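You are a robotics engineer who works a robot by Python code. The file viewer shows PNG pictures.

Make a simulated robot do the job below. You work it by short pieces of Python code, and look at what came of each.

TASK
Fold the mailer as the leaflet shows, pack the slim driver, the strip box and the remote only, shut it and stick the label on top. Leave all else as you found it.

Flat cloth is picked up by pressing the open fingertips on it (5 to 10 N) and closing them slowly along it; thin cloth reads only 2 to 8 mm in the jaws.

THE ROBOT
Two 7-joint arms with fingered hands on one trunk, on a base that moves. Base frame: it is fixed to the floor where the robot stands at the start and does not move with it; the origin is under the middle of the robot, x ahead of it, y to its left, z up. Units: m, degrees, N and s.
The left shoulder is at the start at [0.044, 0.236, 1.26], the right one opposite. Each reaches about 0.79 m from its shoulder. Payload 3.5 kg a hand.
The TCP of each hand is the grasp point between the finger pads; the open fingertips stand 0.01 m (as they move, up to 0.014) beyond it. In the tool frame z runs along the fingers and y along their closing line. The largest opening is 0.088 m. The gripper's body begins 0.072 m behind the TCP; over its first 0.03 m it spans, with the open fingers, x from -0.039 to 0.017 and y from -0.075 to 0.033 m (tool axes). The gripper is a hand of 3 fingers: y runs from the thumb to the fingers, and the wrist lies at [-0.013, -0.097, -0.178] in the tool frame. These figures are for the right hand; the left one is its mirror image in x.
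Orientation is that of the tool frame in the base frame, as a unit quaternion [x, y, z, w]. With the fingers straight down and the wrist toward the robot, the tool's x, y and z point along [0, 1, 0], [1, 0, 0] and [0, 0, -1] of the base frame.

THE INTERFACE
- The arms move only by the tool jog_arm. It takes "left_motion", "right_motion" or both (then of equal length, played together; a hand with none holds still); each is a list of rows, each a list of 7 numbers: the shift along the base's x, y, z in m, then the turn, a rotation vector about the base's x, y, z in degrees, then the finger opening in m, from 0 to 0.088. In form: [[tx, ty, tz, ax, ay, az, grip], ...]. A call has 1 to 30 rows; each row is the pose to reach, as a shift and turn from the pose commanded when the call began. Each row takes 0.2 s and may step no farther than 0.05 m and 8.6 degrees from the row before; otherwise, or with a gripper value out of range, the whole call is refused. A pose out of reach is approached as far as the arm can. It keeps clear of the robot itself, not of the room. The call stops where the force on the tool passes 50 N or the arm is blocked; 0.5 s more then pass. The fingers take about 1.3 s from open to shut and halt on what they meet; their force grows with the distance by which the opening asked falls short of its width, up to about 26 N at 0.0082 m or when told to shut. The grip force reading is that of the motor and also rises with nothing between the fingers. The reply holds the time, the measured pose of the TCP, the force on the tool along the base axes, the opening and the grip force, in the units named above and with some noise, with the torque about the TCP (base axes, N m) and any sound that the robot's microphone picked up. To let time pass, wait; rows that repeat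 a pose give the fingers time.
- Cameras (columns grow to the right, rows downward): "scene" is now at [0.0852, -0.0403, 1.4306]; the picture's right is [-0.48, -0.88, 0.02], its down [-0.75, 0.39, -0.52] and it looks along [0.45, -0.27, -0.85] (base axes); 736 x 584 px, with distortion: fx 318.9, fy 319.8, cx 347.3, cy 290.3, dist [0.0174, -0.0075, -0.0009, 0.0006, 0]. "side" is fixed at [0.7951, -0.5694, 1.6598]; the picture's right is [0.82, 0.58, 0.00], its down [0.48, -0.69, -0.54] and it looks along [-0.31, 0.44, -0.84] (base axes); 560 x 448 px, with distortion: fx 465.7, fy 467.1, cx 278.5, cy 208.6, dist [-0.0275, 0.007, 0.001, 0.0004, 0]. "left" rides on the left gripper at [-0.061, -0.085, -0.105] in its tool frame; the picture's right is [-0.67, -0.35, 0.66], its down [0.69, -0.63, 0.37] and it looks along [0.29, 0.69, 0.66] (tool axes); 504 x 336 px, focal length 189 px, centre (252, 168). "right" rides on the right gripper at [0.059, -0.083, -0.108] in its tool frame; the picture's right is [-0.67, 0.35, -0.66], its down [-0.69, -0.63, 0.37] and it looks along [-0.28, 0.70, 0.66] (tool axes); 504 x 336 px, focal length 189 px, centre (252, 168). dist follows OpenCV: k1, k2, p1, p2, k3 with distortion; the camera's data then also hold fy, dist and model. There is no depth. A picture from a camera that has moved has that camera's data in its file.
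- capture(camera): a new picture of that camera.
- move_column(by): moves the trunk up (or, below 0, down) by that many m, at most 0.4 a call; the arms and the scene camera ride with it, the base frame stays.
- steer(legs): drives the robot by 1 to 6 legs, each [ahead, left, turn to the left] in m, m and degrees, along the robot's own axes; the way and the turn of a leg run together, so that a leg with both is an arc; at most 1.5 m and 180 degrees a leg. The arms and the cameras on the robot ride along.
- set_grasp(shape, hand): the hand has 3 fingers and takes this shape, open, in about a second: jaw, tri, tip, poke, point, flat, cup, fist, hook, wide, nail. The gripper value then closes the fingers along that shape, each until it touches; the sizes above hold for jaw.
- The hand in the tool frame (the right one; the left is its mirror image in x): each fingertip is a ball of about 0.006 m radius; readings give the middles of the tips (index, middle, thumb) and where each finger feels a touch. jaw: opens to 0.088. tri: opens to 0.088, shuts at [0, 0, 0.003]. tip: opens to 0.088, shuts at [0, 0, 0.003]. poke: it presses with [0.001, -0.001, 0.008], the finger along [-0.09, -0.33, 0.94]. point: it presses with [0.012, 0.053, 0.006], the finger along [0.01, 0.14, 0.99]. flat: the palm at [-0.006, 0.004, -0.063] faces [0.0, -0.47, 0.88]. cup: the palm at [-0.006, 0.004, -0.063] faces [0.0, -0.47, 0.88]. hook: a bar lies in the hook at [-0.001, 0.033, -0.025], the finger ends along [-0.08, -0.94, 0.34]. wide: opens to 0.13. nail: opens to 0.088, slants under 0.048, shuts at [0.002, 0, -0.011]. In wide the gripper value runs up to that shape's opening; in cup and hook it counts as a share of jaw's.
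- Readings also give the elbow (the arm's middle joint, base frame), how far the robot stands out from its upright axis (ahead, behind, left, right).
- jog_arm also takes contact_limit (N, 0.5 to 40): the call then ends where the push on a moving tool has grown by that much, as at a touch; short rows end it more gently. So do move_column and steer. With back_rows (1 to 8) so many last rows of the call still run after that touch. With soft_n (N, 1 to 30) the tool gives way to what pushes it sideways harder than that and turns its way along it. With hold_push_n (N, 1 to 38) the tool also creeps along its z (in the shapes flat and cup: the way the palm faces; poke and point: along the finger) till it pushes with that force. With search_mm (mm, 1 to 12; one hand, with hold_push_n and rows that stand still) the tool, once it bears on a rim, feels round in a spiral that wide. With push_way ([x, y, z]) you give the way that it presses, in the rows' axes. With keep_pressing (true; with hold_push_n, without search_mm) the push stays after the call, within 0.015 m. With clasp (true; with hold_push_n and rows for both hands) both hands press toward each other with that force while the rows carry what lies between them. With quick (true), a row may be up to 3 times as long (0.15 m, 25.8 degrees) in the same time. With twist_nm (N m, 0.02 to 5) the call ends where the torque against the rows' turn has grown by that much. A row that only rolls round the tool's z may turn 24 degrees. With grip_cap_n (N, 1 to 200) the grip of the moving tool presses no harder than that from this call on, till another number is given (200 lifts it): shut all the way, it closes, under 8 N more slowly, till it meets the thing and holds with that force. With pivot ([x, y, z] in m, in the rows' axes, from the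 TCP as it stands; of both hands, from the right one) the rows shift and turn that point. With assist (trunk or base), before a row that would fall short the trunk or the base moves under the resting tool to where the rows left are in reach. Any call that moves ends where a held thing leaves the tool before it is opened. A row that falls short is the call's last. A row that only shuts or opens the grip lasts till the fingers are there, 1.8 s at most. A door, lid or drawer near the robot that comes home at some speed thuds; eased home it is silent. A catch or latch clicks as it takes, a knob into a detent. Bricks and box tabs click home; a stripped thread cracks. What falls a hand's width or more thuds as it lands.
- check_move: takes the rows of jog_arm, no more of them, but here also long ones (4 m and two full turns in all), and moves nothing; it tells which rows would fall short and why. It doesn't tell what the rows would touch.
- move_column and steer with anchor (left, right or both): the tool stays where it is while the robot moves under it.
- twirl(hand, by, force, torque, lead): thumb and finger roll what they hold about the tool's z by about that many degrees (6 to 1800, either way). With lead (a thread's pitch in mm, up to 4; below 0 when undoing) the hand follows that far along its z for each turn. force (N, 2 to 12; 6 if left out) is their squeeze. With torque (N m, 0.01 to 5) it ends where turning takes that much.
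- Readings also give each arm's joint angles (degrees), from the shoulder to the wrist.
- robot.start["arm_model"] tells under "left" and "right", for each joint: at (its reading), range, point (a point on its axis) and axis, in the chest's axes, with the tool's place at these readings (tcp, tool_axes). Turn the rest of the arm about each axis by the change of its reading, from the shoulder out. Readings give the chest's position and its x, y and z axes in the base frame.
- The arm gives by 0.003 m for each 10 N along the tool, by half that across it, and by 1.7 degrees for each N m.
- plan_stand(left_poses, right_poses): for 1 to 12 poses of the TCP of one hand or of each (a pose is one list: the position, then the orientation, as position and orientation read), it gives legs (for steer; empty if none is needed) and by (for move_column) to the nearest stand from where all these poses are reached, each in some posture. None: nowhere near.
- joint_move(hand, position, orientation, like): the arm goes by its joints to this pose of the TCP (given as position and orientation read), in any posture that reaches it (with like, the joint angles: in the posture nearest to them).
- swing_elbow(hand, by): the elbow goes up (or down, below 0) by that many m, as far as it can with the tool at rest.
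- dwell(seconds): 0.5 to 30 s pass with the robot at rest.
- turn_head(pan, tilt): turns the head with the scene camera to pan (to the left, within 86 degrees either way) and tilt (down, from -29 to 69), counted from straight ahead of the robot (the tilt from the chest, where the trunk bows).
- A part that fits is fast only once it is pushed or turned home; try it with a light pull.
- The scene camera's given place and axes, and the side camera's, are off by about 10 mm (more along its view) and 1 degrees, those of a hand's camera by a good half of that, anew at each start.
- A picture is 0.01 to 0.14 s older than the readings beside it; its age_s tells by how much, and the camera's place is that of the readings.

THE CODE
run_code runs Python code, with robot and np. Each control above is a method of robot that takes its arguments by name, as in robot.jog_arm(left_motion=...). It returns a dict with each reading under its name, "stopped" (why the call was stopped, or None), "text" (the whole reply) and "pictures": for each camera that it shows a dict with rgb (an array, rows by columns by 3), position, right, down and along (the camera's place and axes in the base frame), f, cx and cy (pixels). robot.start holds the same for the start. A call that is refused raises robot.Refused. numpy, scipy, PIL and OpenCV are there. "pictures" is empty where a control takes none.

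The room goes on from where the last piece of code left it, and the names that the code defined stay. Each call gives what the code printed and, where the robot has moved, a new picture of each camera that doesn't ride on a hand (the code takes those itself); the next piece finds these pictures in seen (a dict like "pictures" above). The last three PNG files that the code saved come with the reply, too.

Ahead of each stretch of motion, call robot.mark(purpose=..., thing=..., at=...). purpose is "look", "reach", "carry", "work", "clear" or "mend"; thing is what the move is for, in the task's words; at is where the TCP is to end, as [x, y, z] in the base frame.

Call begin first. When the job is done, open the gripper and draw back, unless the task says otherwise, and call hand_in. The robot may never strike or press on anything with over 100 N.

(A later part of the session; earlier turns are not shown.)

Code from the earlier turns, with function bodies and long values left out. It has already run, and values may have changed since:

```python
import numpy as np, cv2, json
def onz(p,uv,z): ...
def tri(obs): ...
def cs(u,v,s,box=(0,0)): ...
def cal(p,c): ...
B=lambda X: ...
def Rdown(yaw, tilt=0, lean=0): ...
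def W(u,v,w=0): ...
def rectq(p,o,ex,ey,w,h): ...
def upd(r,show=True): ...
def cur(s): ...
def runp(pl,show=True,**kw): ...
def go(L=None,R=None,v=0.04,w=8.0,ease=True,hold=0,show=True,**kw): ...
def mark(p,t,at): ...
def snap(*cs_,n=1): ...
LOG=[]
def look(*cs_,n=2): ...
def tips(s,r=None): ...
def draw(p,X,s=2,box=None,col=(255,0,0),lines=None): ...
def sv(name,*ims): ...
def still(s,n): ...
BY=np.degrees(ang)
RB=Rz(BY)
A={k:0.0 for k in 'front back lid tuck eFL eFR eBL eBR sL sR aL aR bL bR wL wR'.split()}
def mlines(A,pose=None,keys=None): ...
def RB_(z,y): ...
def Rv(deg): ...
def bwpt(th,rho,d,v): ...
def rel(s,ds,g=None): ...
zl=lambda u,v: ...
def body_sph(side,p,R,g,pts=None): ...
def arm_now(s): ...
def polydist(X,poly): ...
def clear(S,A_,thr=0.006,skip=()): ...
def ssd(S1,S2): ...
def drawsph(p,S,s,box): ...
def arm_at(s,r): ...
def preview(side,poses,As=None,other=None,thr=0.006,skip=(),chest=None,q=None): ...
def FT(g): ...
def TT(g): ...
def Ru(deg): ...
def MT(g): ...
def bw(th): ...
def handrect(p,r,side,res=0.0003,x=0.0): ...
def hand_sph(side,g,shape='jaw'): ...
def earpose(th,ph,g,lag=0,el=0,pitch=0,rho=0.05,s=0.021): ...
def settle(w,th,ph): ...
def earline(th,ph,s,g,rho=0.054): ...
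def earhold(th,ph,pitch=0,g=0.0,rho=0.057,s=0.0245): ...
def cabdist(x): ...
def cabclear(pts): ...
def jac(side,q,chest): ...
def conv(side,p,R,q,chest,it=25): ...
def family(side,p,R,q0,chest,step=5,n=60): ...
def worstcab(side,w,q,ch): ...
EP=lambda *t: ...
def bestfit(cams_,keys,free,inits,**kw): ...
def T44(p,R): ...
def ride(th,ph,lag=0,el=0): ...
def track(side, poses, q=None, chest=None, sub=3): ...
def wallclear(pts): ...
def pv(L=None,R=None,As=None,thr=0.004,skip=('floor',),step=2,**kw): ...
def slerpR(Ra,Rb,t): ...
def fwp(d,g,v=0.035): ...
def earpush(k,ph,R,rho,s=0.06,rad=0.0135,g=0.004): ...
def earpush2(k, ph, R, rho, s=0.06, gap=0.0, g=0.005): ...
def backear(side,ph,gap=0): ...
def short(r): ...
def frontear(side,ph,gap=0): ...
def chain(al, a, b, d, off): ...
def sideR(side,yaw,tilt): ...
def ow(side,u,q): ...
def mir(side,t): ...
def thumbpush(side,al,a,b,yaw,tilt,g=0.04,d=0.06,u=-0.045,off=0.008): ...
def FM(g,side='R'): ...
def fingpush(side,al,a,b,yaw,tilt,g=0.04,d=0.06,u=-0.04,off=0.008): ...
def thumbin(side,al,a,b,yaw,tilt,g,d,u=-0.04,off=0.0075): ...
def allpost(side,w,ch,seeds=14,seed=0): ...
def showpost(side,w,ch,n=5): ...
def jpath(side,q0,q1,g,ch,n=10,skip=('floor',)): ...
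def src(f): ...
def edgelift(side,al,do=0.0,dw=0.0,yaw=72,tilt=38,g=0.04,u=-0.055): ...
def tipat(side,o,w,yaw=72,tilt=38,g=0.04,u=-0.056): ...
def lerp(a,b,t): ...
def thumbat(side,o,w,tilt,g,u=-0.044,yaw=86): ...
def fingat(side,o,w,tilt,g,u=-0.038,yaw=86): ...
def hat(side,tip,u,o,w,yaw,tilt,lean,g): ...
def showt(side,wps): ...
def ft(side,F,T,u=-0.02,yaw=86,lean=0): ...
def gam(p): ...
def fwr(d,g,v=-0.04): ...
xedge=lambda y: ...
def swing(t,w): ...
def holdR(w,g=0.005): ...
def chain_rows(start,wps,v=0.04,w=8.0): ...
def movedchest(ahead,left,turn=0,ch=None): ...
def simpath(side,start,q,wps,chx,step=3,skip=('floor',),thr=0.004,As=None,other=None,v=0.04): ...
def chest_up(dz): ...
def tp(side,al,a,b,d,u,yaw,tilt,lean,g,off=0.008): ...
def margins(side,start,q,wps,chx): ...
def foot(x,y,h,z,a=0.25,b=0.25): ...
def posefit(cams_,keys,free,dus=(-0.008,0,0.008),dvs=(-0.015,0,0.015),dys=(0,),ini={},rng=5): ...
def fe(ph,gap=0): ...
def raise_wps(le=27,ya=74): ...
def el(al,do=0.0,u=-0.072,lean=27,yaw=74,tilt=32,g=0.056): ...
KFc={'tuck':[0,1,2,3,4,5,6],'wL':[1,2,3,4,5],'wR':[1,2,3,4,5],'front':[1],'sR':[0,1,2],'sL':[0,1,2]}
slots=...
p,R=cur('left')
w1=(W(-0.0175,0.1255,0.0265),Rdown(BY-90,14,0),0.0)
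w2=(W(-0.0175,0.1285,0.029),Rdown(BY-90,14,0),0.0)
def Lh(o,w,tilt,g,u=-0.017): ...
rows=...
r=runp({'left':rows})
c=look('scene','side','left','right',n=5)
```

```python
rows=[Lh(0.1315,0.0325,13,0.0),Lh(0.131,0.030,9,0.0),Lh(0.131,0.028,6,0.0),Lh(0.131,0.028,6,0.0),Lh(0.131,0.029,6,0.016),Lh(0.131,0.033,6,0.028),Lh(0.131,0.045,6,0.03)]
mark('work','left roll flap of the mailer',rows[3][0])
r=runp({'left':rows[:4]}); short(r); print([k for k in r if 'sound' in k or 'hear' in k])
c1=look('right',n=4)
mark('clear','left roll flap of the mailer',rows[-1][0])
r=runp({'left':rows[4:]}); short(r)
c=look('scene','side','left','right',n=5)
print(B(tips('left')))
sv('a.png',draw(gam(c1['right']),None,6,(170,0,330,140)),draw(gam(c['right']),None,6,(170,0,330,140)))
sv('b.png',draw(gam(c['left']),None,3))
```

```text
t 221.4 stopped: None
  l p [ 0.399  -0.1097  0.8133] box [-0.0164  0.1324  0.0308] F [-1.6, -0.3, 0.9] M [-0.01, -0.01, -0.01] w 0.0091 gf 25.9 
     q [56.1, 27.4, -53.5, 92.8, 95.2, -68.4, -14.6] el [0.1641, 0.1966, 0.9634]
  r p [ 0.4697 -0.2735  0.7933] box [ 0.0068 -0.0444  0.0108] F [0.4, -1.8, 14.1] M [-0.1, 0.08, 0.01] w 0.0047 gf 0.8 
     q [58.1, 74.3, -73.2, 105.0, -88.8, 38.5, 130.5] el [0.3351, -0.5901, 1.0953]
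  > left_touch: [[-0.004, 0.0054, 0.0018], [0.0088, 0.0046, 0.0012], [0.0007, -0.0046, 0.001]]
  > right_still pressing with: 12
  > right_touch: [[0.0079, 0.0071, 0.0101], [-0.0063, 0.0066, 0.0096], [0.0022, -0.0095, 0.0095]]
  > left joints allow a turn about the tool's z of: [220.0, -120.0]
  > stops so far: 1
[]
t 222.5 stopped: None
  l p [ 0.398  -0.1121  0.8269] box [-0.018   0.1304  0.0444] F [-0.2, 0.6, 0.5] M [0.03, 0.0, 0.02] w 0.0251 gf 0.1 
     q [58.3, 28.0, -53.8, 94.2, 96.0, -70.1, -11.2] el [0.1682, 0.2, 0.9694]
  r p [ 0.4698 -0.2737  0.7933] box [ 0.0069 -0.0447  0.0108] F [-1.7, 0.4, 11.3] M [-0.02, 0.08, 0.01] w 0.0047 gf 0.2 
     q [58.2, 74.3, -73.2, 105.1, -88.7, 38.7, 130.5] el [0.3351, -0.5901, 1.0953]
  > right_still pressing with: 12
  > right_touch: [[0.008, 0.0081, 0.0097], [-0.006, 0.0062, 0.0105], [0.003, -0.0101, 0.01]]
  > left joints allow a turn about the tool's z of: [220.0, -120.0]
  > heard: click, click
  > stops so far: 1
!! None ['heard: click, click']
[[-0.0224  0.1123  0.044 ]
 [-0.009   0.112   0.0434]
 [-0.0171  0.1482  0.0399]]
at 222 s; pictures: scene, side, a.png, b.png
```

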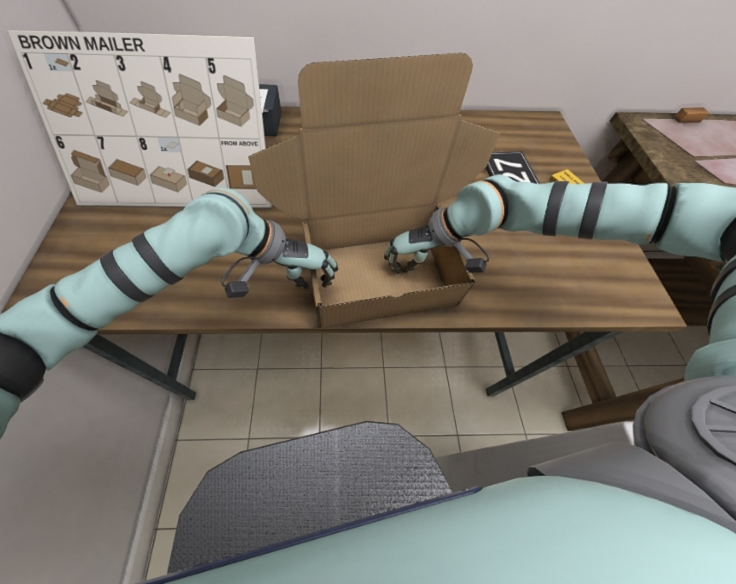

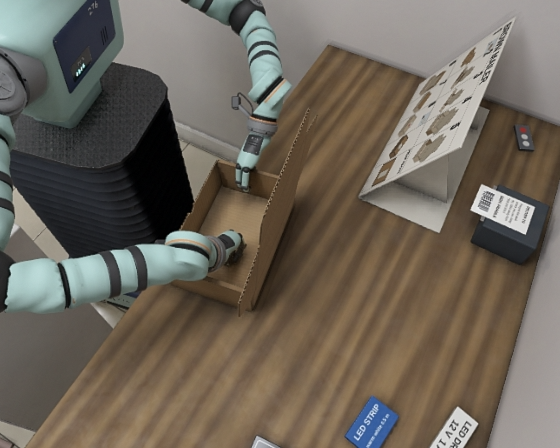

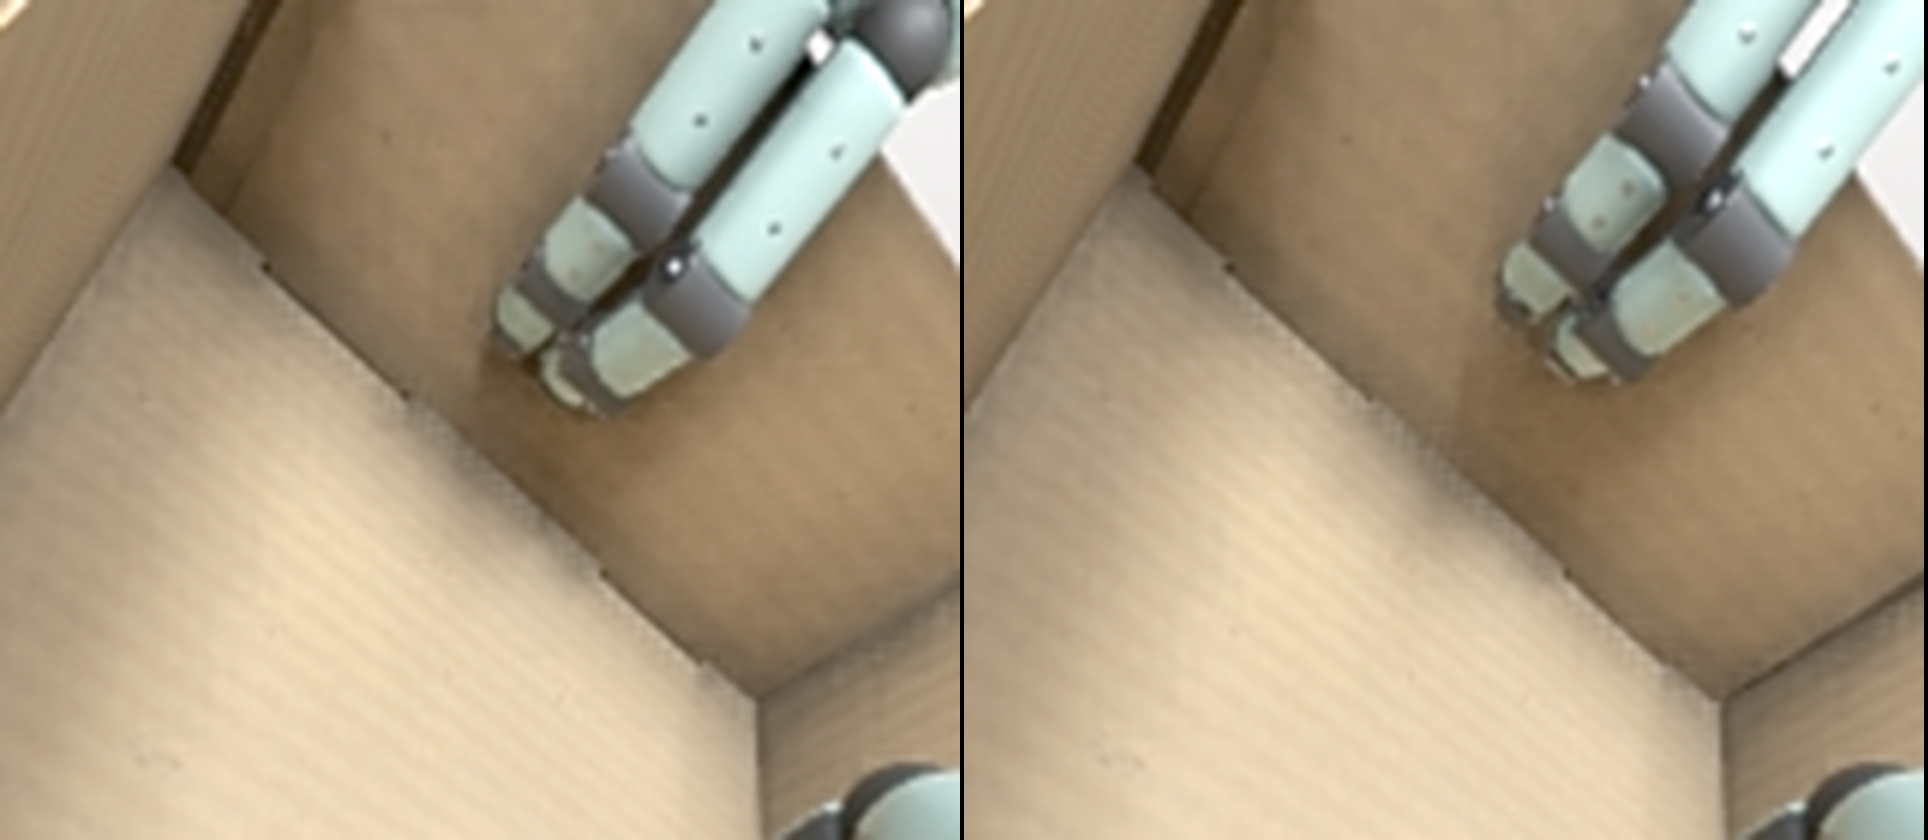

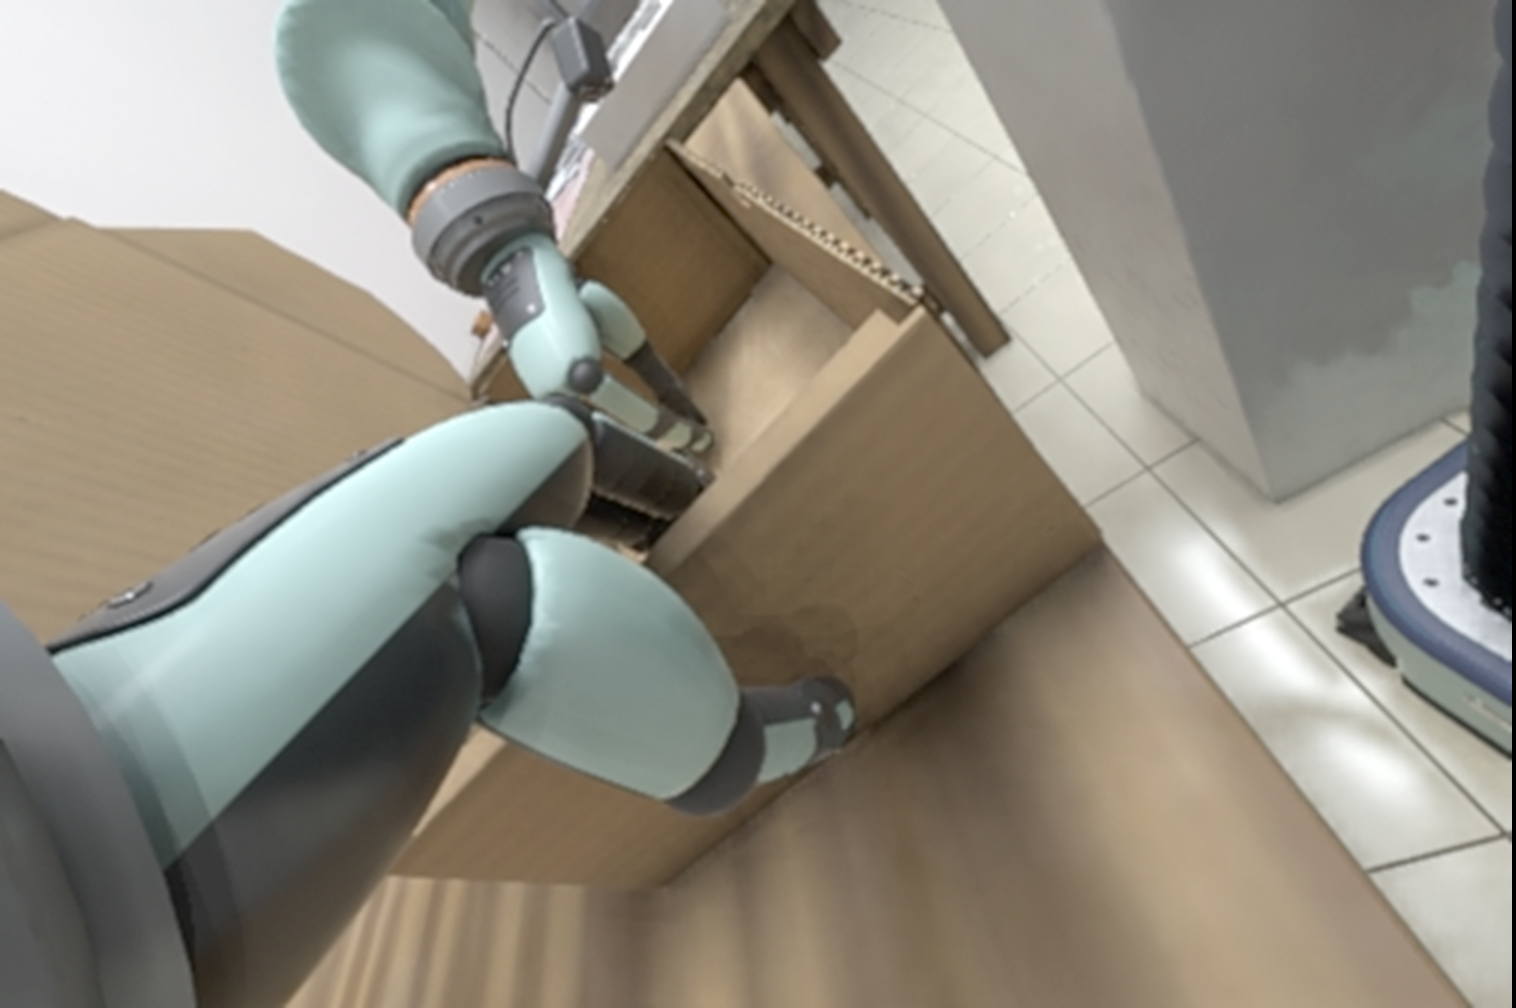

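```python
c=look('scene','side','left','right',n=10)
A.update(aL=90,bL=90,sL=89)
posefit([c['scene'],c['side']],KFc,('front','back','sL','sR'),dus=(0,),dvs=(0,0.004),dys=(0,),rng=3)
im1=rectq(gam(c['right']),W(0.09,0.123,0.015),RB@np.array([-0.18,0,0]),np.array([0,0,-0.03]),1800,300)
im2=rectq(gam(c['left']),W(0.09,-0.123,0.015),RB@np.array([-0.18,0,0]),np.array([0,0,-0.03]),1800,300)
im3=rectq(gam(c['scene']),W(0.09,-0.123,0.015),RB@np.array([-0.18,0,0]),np.array([0,0,-0.03]),1800,300)
im4=rectq(gam(c['side']),W(0.09,0.123,0.015),RB@np.array([-0.18,0,0]),np.array([0,0,-0.03]),1800,300)
sv('a.png',np.concatenate([im1,im2,im3,im4],0)); print(B(tips('left')),B(tips('right')))
```

```text
edgefit cen [ 0.4516 -0.2285  0.7825] yaw 15.52 {'front': 89.2, 'back': 86.0, 'sL': 88.7, 'sR': 87.9} n 303 med 0.48
[[-0.0247  0.1084  0.044 ]
 [-0.0113  0.1081  0.0434]
 [-0.0196  0.1443  0.0399]] [[ 0.0034 -0.0404  0.0077]
 [ 0.0169 -0.0446  0.0072]
 [ 0.004  -0.0557  0.0088]]
at 222 s; pictures: a.png
```

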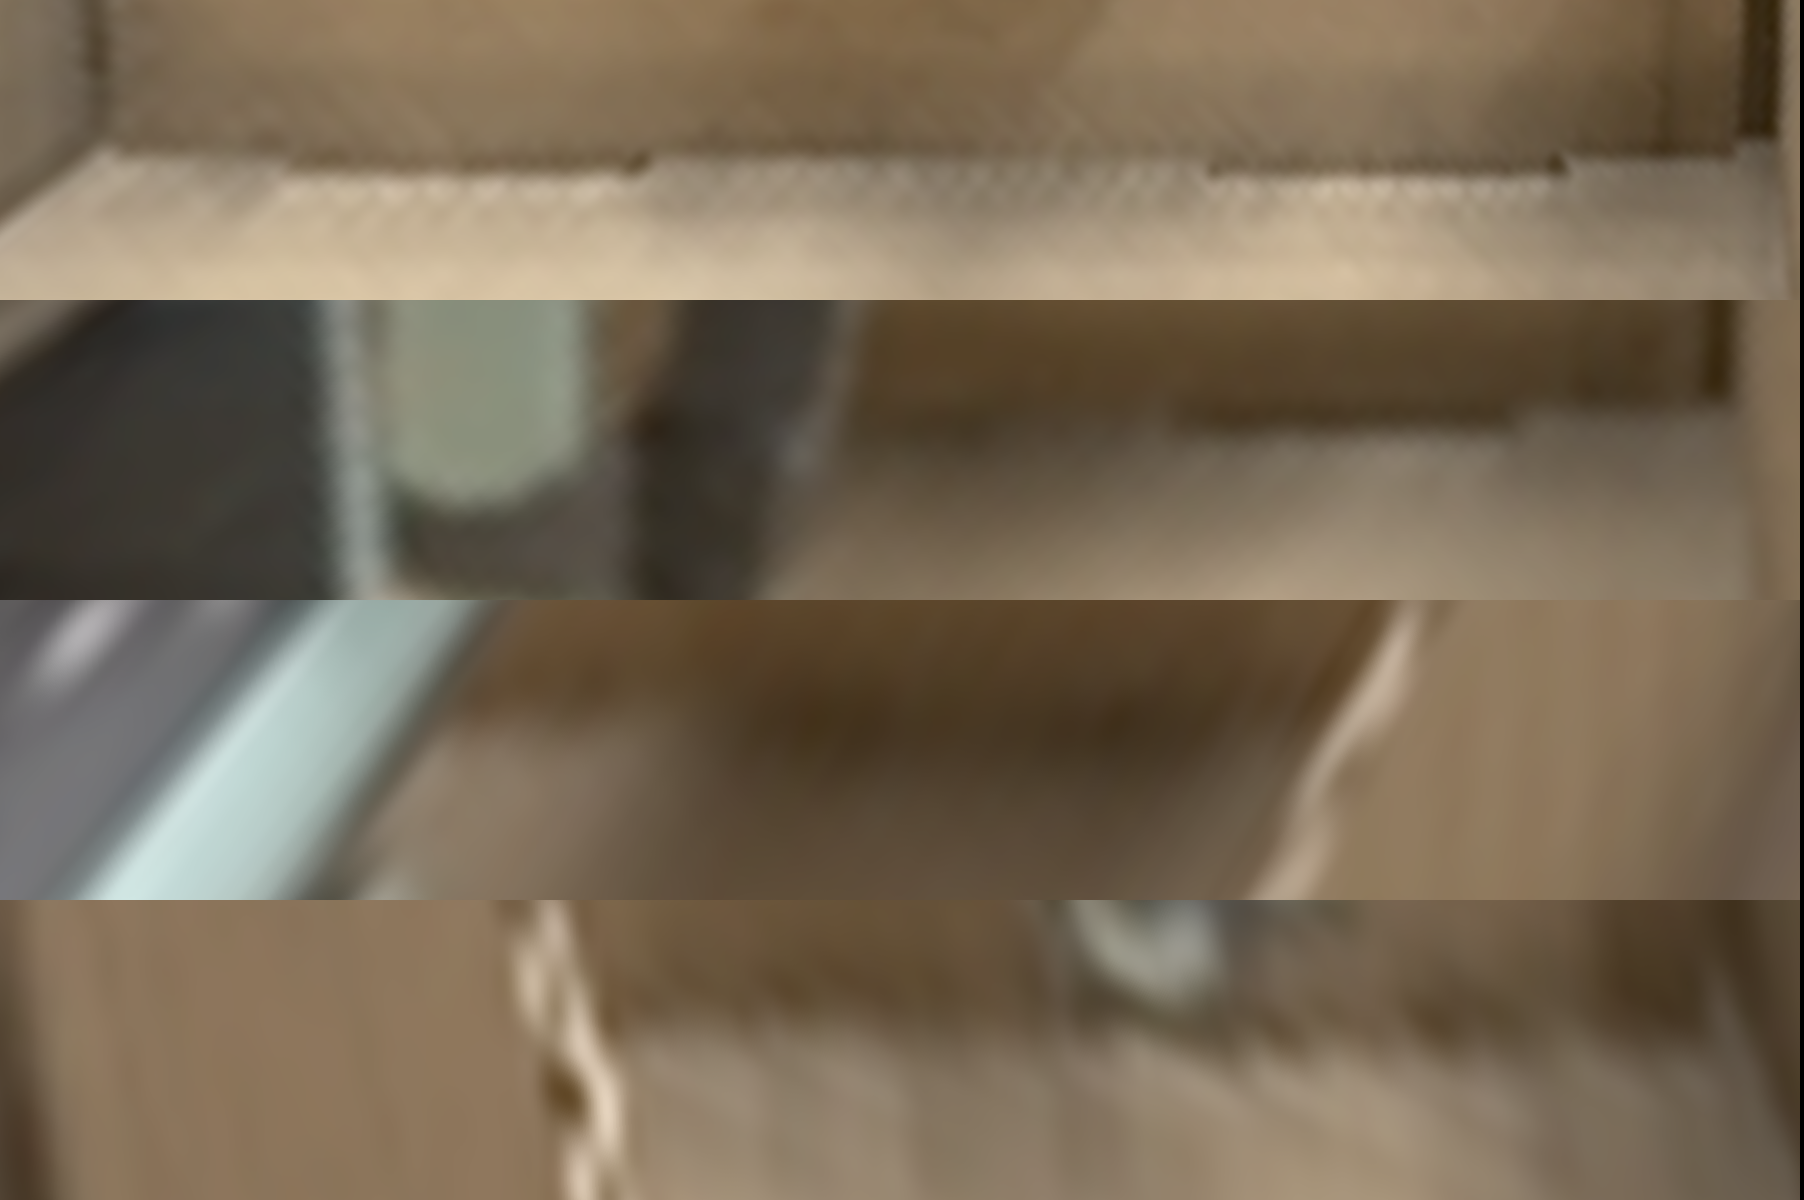

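```python
p,R=cur('right')
def Rh_(o,w,tilt,g,u=-0.012): return (W(u,-o,w),Rdown(BY+90,tilt,0),g)
Rw=[(p+np.array([0,0,0.05]),R,0.012),(W(-0.005,-0.075,0.11),Rdown(BY+84,4,0),0.028),Rh_(0.125,0.112,7,0.028),Rh_(0.129,0.085,7,0.028),Rh_(0.129,0.034,7,0.026)]
_=pv(R=Rw,step=1,thr=0.005,v=0.035)
mark('reach','right roll flap of the mailer',Rw[-1][0])
r=go(R=Rw,v=0.035); short(r)
mark('work','right roll flap of the mailer',W(-0.012,-0.129,0.023))
r=robot.jog_arm(right_motion=still('right',6),hold_push_n=30,push_way=[0,0,-1]); upd(r); short(r)
c=look('scene','side','left','right',n=10)
im2=rectq(gam(c['left']),W(0.09,-0.123,0.015),RB@np.array([-0.18,0,0]),np.array([0,0,-0.03]),1800,300)
sv('a.png',im2); sv('b.png',draw(gam(c['left']),None,8,(130,30,290,170)))
```

```text
0 | r [ 59  76 -73 106 -88  40 130] el[ 0.33 -0.59  1.1 ]  cab 0.119 {} 
1 | r [ 62  79 -71 109 -87  43 131] el[ 0.33 -0.6   1.12]  cab 0.127 {} 
2 | r [ 61  82 -67 108 -75  51 112] el[ 0.32 -0.61  1.14]  cab 0.131 {} 
3 | r [ 60  85 -64 105 -68  59  96] el[ 0.31 -0.62  1.14]  cab 0.134 {} 
4 | r [ 57  88 -62 100 -62  66  81] el[ 0.3  -0.63  1.15]  cab 0.135 {} 
5 | r [ 54  86 -63  97 -61  66  76] el[ 0.3  -0.63  1.13]  cab 0.129 {} 
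6 | r [ 52  82 -65  94 -62  64  74] el[ 0.31 -0.62  1.12]  cab 0.121 {} 
7 | r [ 51  81 -65  93 -62  63  73] el[ 0.31 -0.62  1.11]  cab 0.116 {} 
t 224.6 stopped: None
  l p [ 0.3987 -0.1122  0.8263] box [-0.0198  0.1262  0.0438] F [0.2, -0.3, 0.6] M [0.01, 0.01, -0.03] w 0.0321 gf 0.0 
     q [58.2, 28.1, -53.9, 94.4, 95.8, -70.1, -11.0] el [0.1671, 0.2004, 0.9716]
  r p [ 0.4744 -0.3585  0.814 ] box [-0.0128 -0.1313  0.0315] F [-0.5, 1.3, -0.5] M [0.0, 0.02, 0.0] w 0.0255 gf 0.1 
     q [49.9, 81.3, -64.2, 94.1, -62.2, 62.3, 73.8] el [0.3035, -0.6207, 1.1039]
  > right joints allow a turn about the tool's z of: [40.0, -230.0]
  > stops so far: 1
t 226.1 stopped: None
  l p [ 0.3967 -0.1115  0.8261] box [-0.0216  0.1274  0.0436] F [0.8, 0.6, 0.1] M [0.0, 0.01, 0.02] w 0.0321 gf 0.1 
     q [58.2, 27.9, -53.9, 93.9, 96.0, -70.0, -11.4] el [0.1686, 0.1983, 0.972]
  r p [ 0.4756 -0.3553  0.8012] box [-0.0107 -0.1286  0.0187] F [-2.0, 2.4, 26.6] M [-0.21, -0.05, -0.05] w 0.0279 gf 0.0 
     q [49.3, 79.1, -64.7, 91.8, -62.7, 61.6, 72.9] el [0.3081, -0.6192, 1.0978]
  > left_mean force: [-0.09, -0.05, 0.27]
  > right_mean force: [-0.2, 1.44, 13.62]
  > right joints allow a turn about the tool's z of: [40.0, -230.0]
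  > heard: click, click
  > stops so far: 1
!! None ['heard: click, click']
at 227 s; pictures: scene, side, a.png, b.png
```

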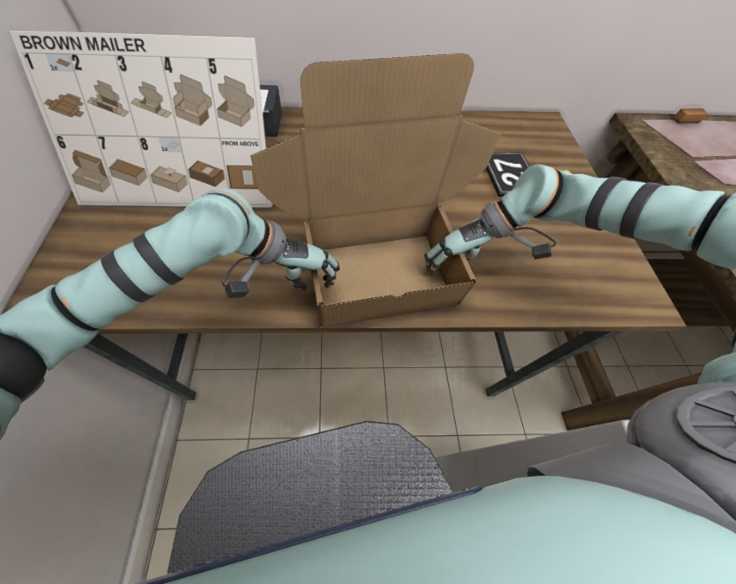

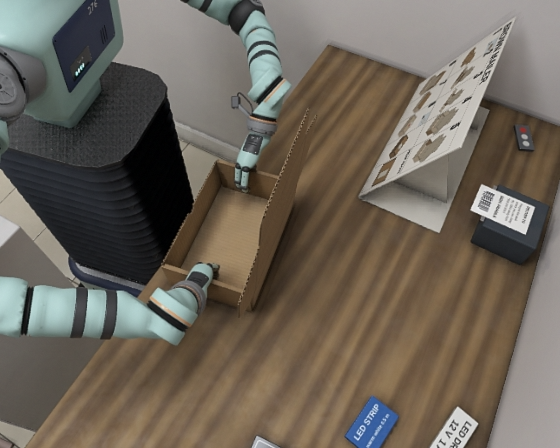

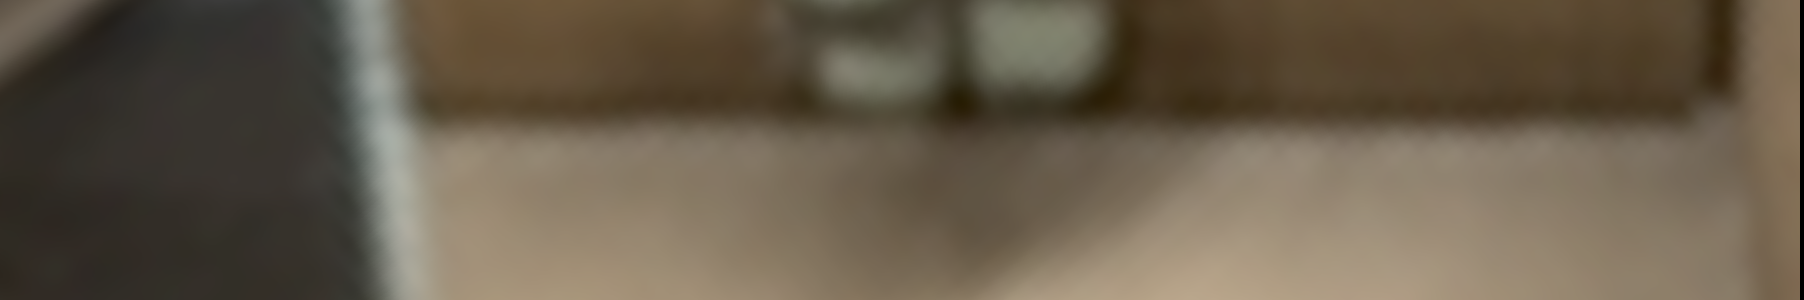

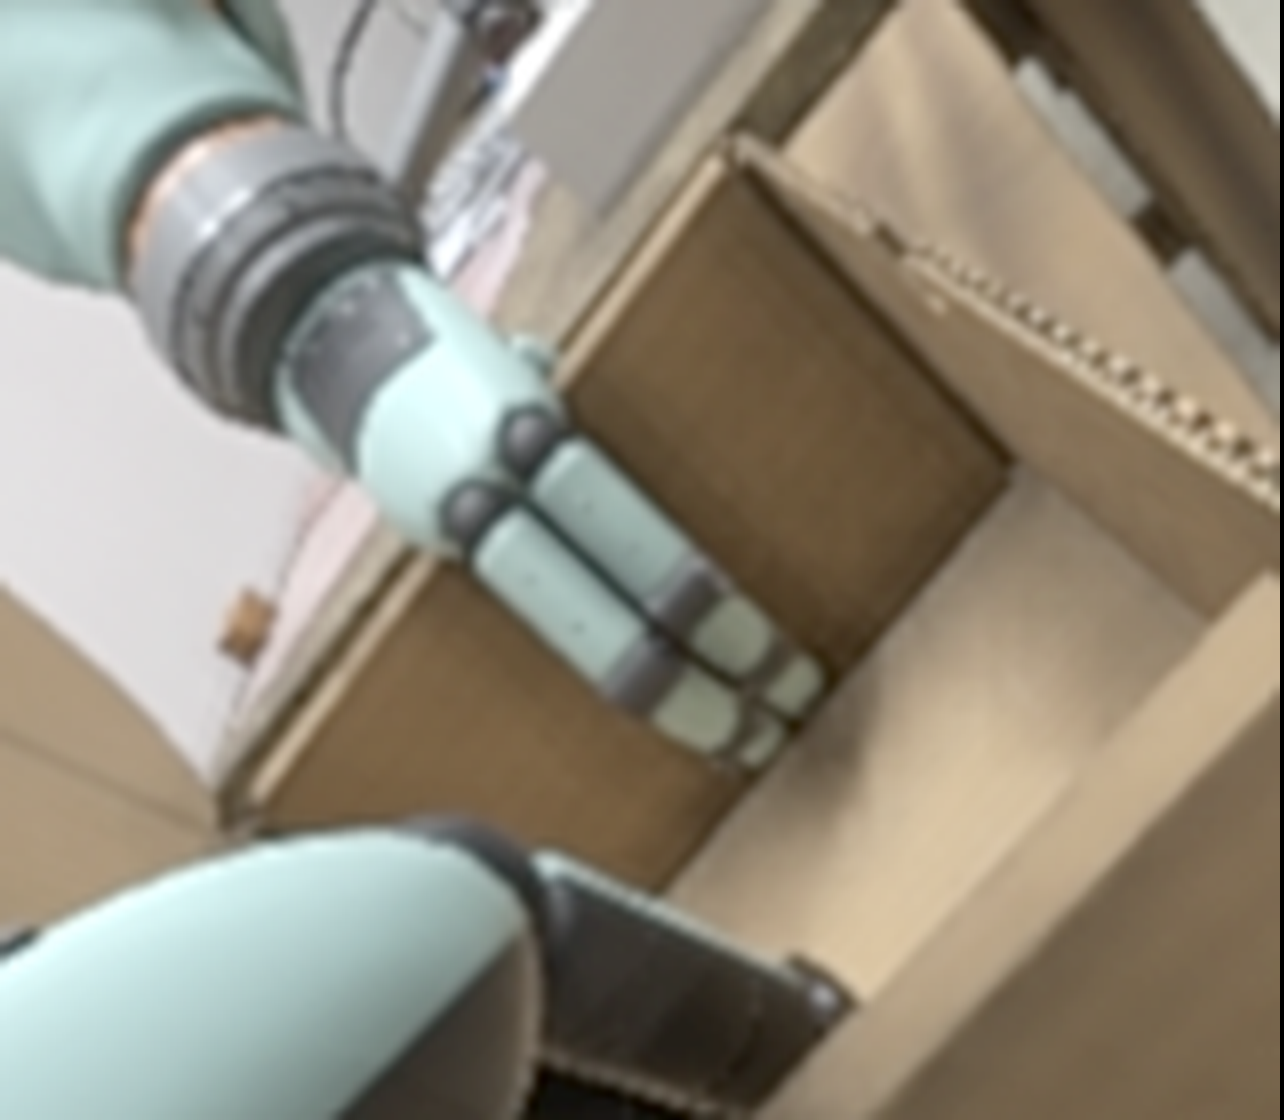

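```python
print([(i,L_[0]['time_s'],L_[0]['robot x, y, heading'],L_[0]['head pan, tilt'],list(L_[1])) for i,L_ in enumerate(LOG[:14])])
c=look('side',n=12)
sv('a.png',draw(gam(c['side']),None,6,(320,370,520,448)))
sv('b.png',draw(gam(c['side']),None,8,(455,105,560,275)))
sc=[L_[1]['scene'] for L_ in LOG if 'scene' in L_[1]][0]
sv('c.png',draw(sc,None,2.5))
```

```text
[(0, 5.4, [0.0028, -0.0026, 0.1], [-28.4, 55.8], ['scene', 'side', 'left', 'right']), (1, 8.4, [0.0028, -0.0026, 0.1], [-28.4, 55.8], ['scene', 'side', 'left', 'right']), (2, 11.6, [0.0028, -0.0026, 0.1], [-28.4, 55.8], ['right', 'side']), (3, 16.7, [0.0028, -0.0026, 0.1], [-28.4, 55.8], ['right', 'side', 'scene']), (4, 19.2, [0.0028, -0.0026, 0.1], [-28.4, 55.8], ['right', 'side', 'scene']), (5, 21.4, [0.0028, -0.0026, 0.1], [-28.4, 55.8], ['right', 'side', 'scene']), (6, 24.4, [0.0028, -0.0026, 0.1], [-28.4, 55.8], ['right', 'side', 'scene']), (7, 24.4, [0.0028, -0.0026, 0.1], [-28.4, 55.8], ['right', 'side', 'scene', 'left']), (8, 40.2, [0.0473, -0.157, 7.6], [-14.1, 52.0], ['scene']), (9, 44.8, [0.0473, -0.1571, 7.6], [-14.1, 52.0], ['scene', 'side', 'left', 'right']), (10, 52.4, [0.0473, -0.1571, 7.6], [-14.1, 52.0], ['scene', 'right', 'left']), (11, 54.0, [0.0473, -0.1571, 7.6], [-14.1, 52.0], ['scene', 'right', 'left']), (12, 54.0, [0.0473, -0.1571, 7.6], [-14.1, 52.0], ['scene', 'side', 'right']), (13, 56.5, [0.0473, -0.157, 7.6], [-14.1, 52.0], ['scene', 'right', 'left'])]
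at 227 s; pictures: a.png, b.png, c.png
```

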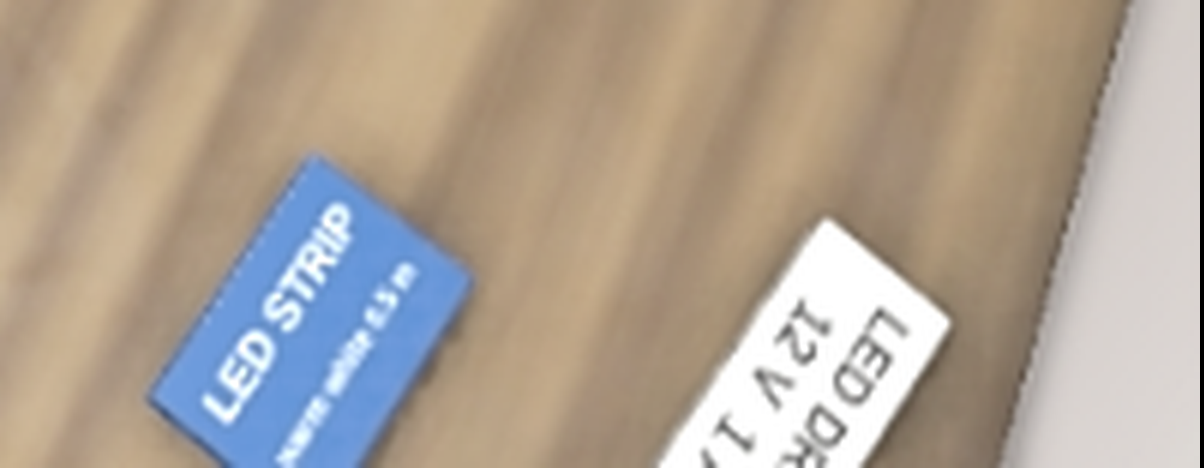

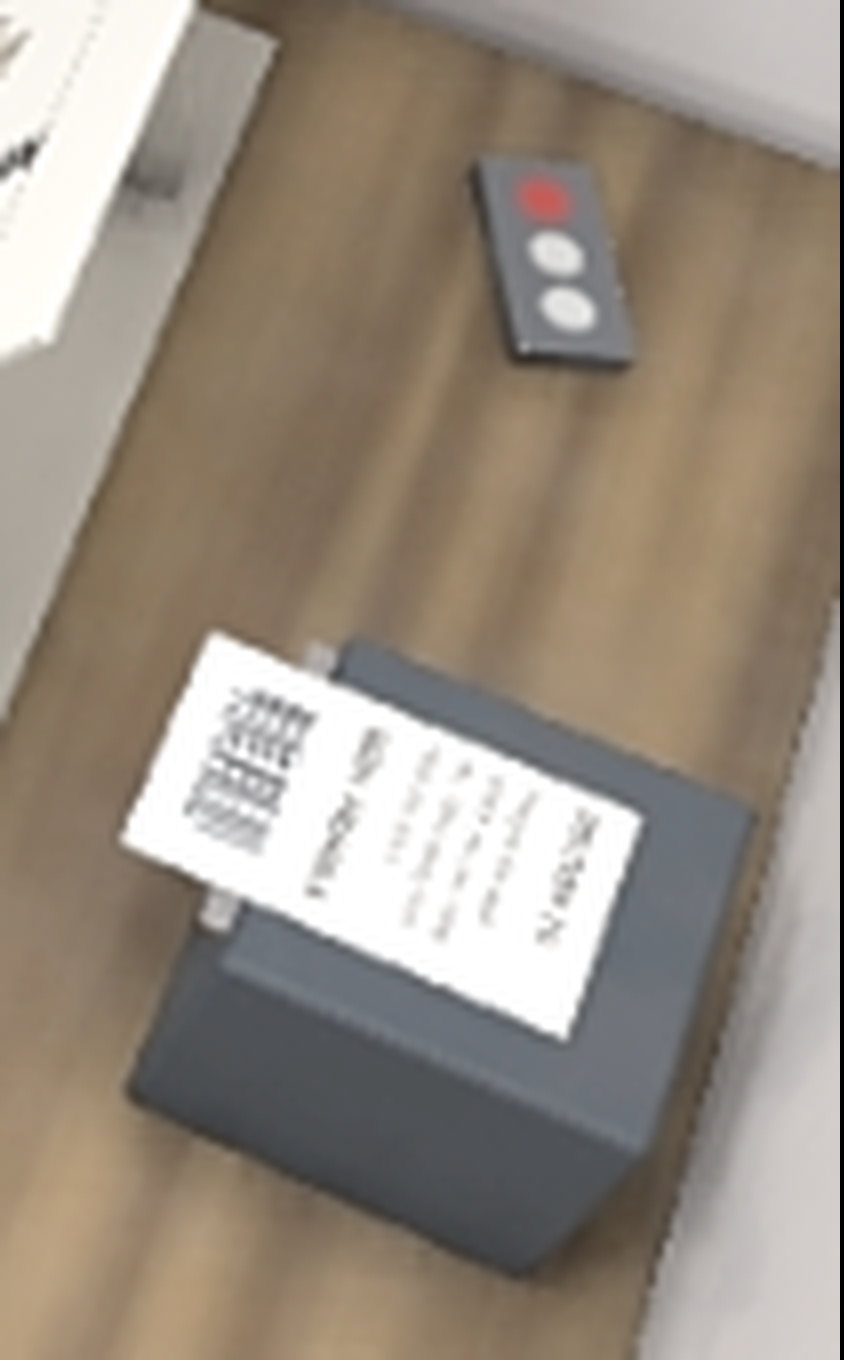

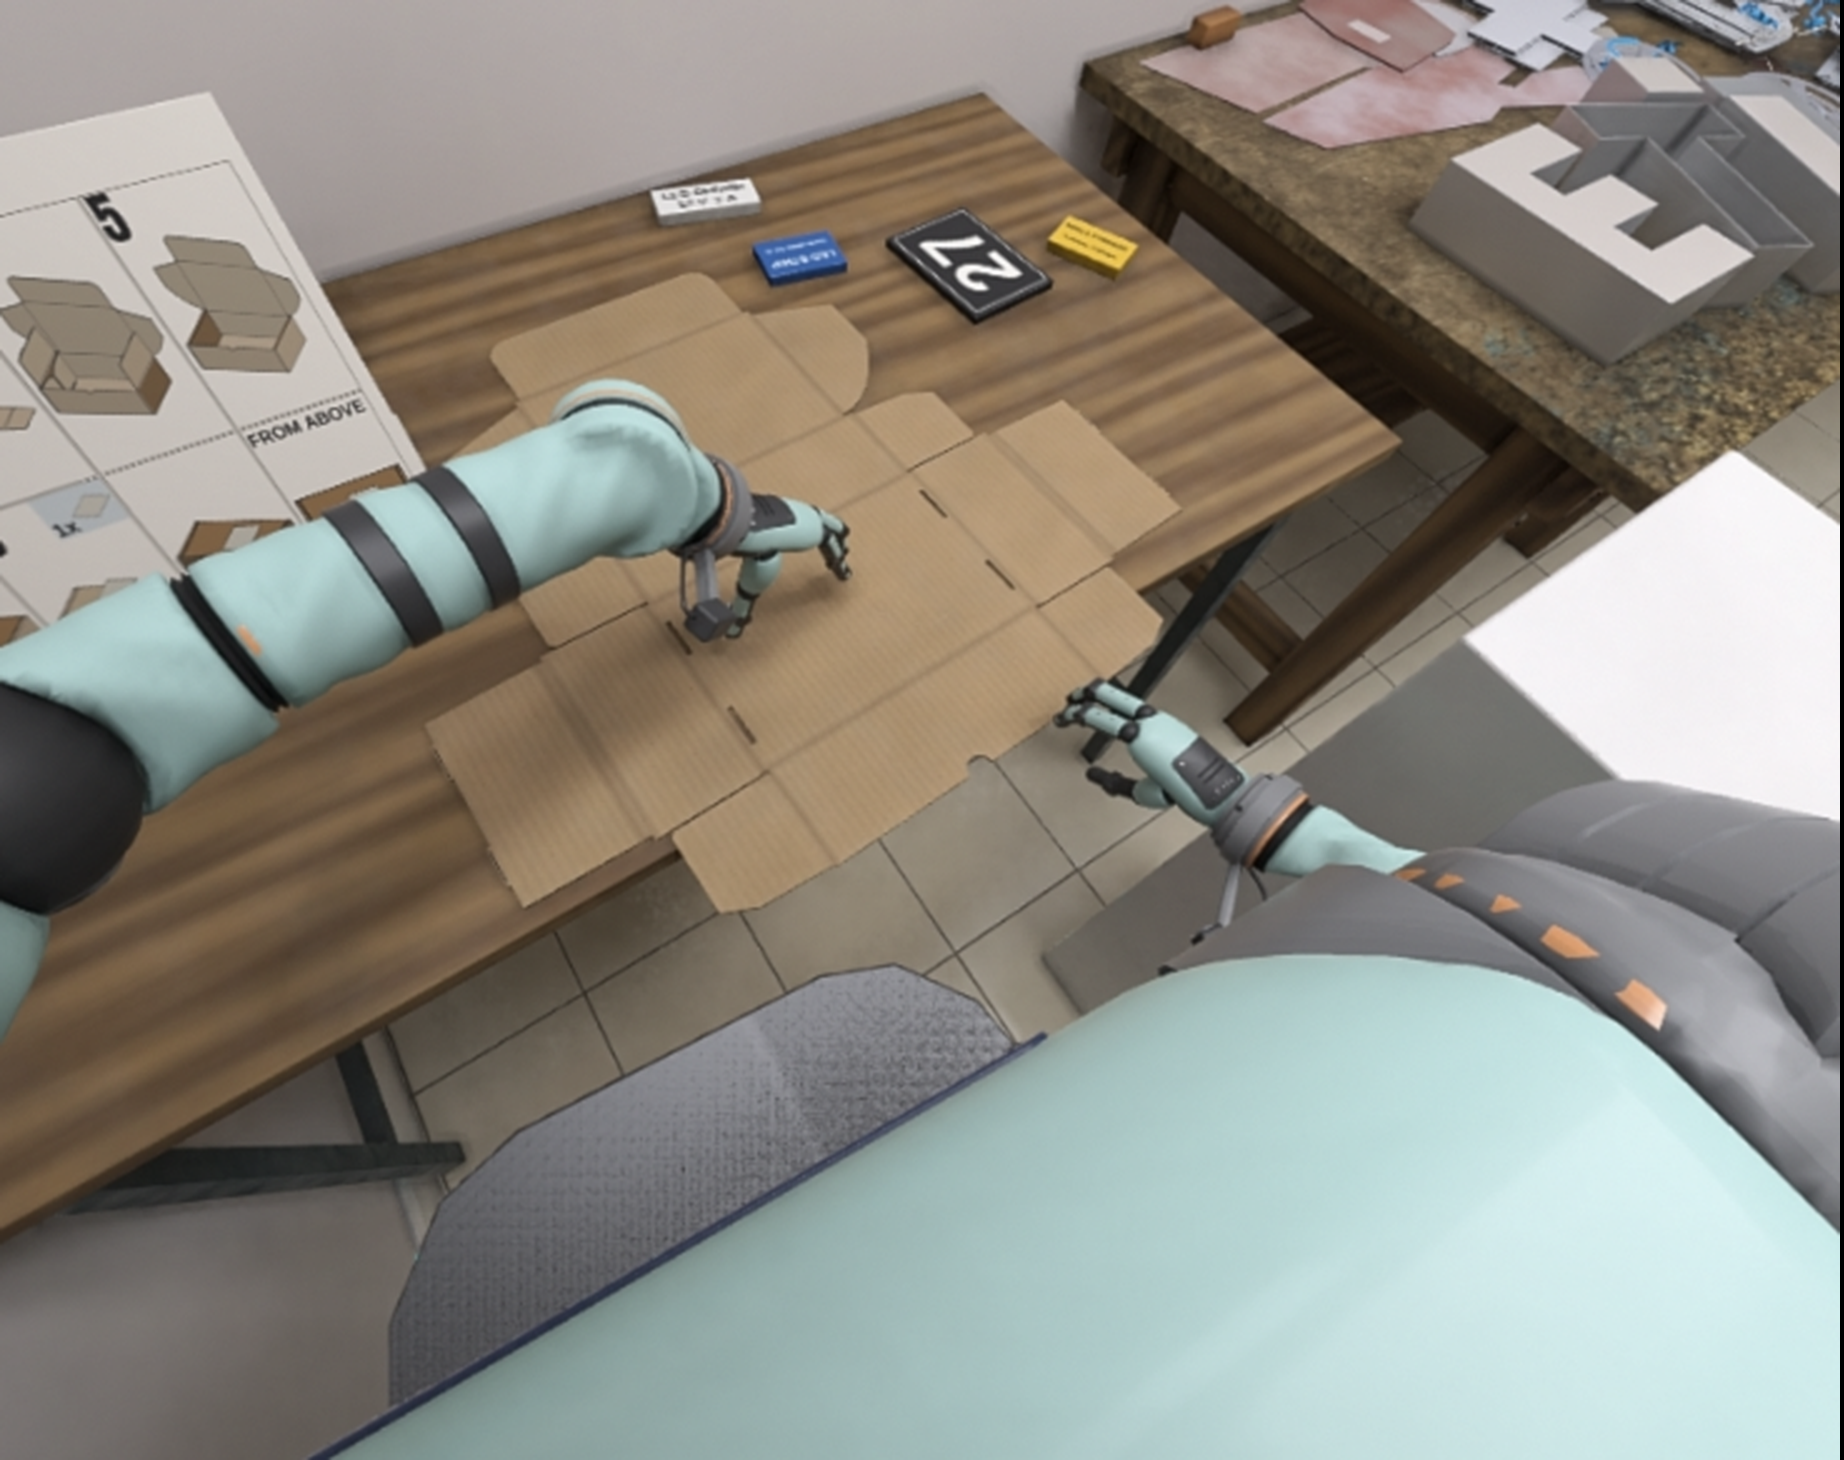

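```python
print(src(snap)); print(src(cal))
ims=[]
for i in(8,12,16,20):
    if 'scene' in LOG[i][1]:
        print(i,LOG[i][0]['time_s'],np.round(LOG[i][1]['scene']['position'],4),np.round(LOG[i][1]['scene']['along'],4)); ims.append(draw(LOG[i][1]['scene'],None,3,(330,90,480,200)))
print(np.round(LOG[44][1]['scene']['position'],4),np.round(LOG[44][1]['scene']['along'],4))
sv('a.png',*ims)
```

```text
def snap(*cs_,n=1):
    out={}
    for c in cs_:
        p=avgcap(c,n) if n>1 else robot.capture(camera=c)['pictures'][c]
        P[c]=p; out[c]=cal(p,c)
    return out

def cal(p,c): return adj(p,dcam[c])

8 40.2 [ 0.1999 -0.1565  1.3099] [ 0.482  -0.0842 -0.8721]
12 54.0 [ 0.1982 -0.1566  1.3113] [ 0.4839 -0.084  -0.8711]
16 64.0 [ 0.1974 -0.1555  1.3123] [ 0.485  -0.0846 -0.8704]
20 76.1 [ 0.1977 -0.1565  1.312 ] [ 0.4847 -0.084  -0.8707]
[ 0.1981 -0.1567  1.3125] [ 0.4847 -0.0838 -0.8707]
at 227 s; pictures: a.png
```

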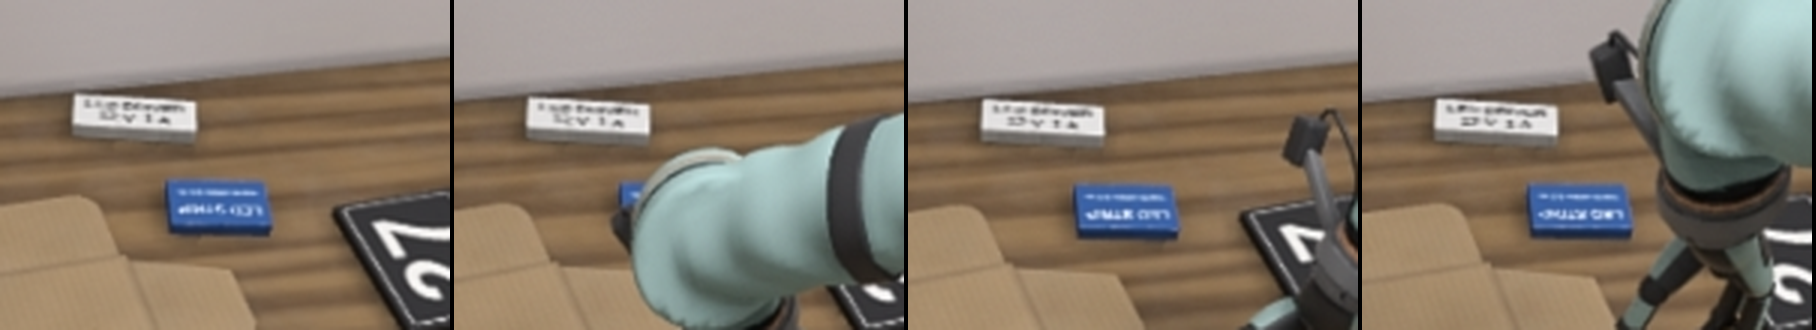

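```python
s8=cal(LOG[8][1]['scene'],'scene'); s16=cal(LOG[16][1]['scene'],'scene')
sv('a.png',draw(s8,None,12,(345,112,430,175)))
S_=lambda u,v:cs(u,v,6,(320,370)); C_=lambda u,v:cs(u,v,3,(330,90))
for n,a,b in[('drv FL',(827,215),(72,128)),('drv BL',(953,321),(75,94)),('strip FL',(313,152),(168,222)),('strip BL',(474,278),(166,181)),('strip FR',(152,396),(271,222))]:
    X,e=tri([(c['side'],S_(*a)),(s8,C_(*b))]); print(n,X.round(4),e)
S2=lambda u,v:cs(u,v,8,(455,105))
for n,a in[('rem',(478,157)),('rem',(584,160)),('rem',(636,358)),('rem',(518,352))]: print(n,onz(c['side'],S2(*a),0.7805+0.009).round(4))
print('rem bottom',onz(c['side'],S2(512,362),0.7805).round(4),onz(c['side'],S2(627,369),0.7805).round(4))
print('disp base',onz(c['side'],S2(128,1098),0.7805).round(4),onz(c['side'],S2(523,1279),0.7805).round(4))
for h in(0.08,0.09,0.1): print(h,'top',onz(c['side'],S2(645,1152),0.7805+h).round(4),onz(c['side'],S2(222,965),0.7805+h).round(4))
```

```text
drv FL [ 0.972  -0.2692  0.7885] [0.0007, 0.0007]
drv BL [ 1.0127 -0.2765  0.7935] [0.0, 0.0]
strip FL [ 0.8402 -0.3374  0.7908] [0.0017, 0.0017]
strip BL [ 0.8945 -0.3426  0.7895] [0.0001, 0.0001]
strip FR [ 0.8339 -0.4217  0.7924] [0.0011, 0.0011]
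rem [[0.8283 0.436  0.7895]]
rem [[0.8566 0.4544 0.7895]]
rem [[0.8961 0.3836 0.7895]]
rem [[0.8655 0.3649 0.7895]]
rem bottom [[0.866  0.3696 0.7805]] [[0.8962 0.3876 0.7805]]
disp base [[0.8662 0.0587 0.7805]] [[0.9726 0.0674 0.7805]]
0.08 top [[0.9696 0.0595 0.8605]] [[0.8646 0.0504 0.8605]]
0.09 top [[0.9674 0.0515 0.8705]] [[0.8637 0.0426 0.8705]]
0.1 top [[0.9652 0.0436 0.8805]] [[0.8628 0.0348 0.8805]]
at 227 s; pictures: a.png
```

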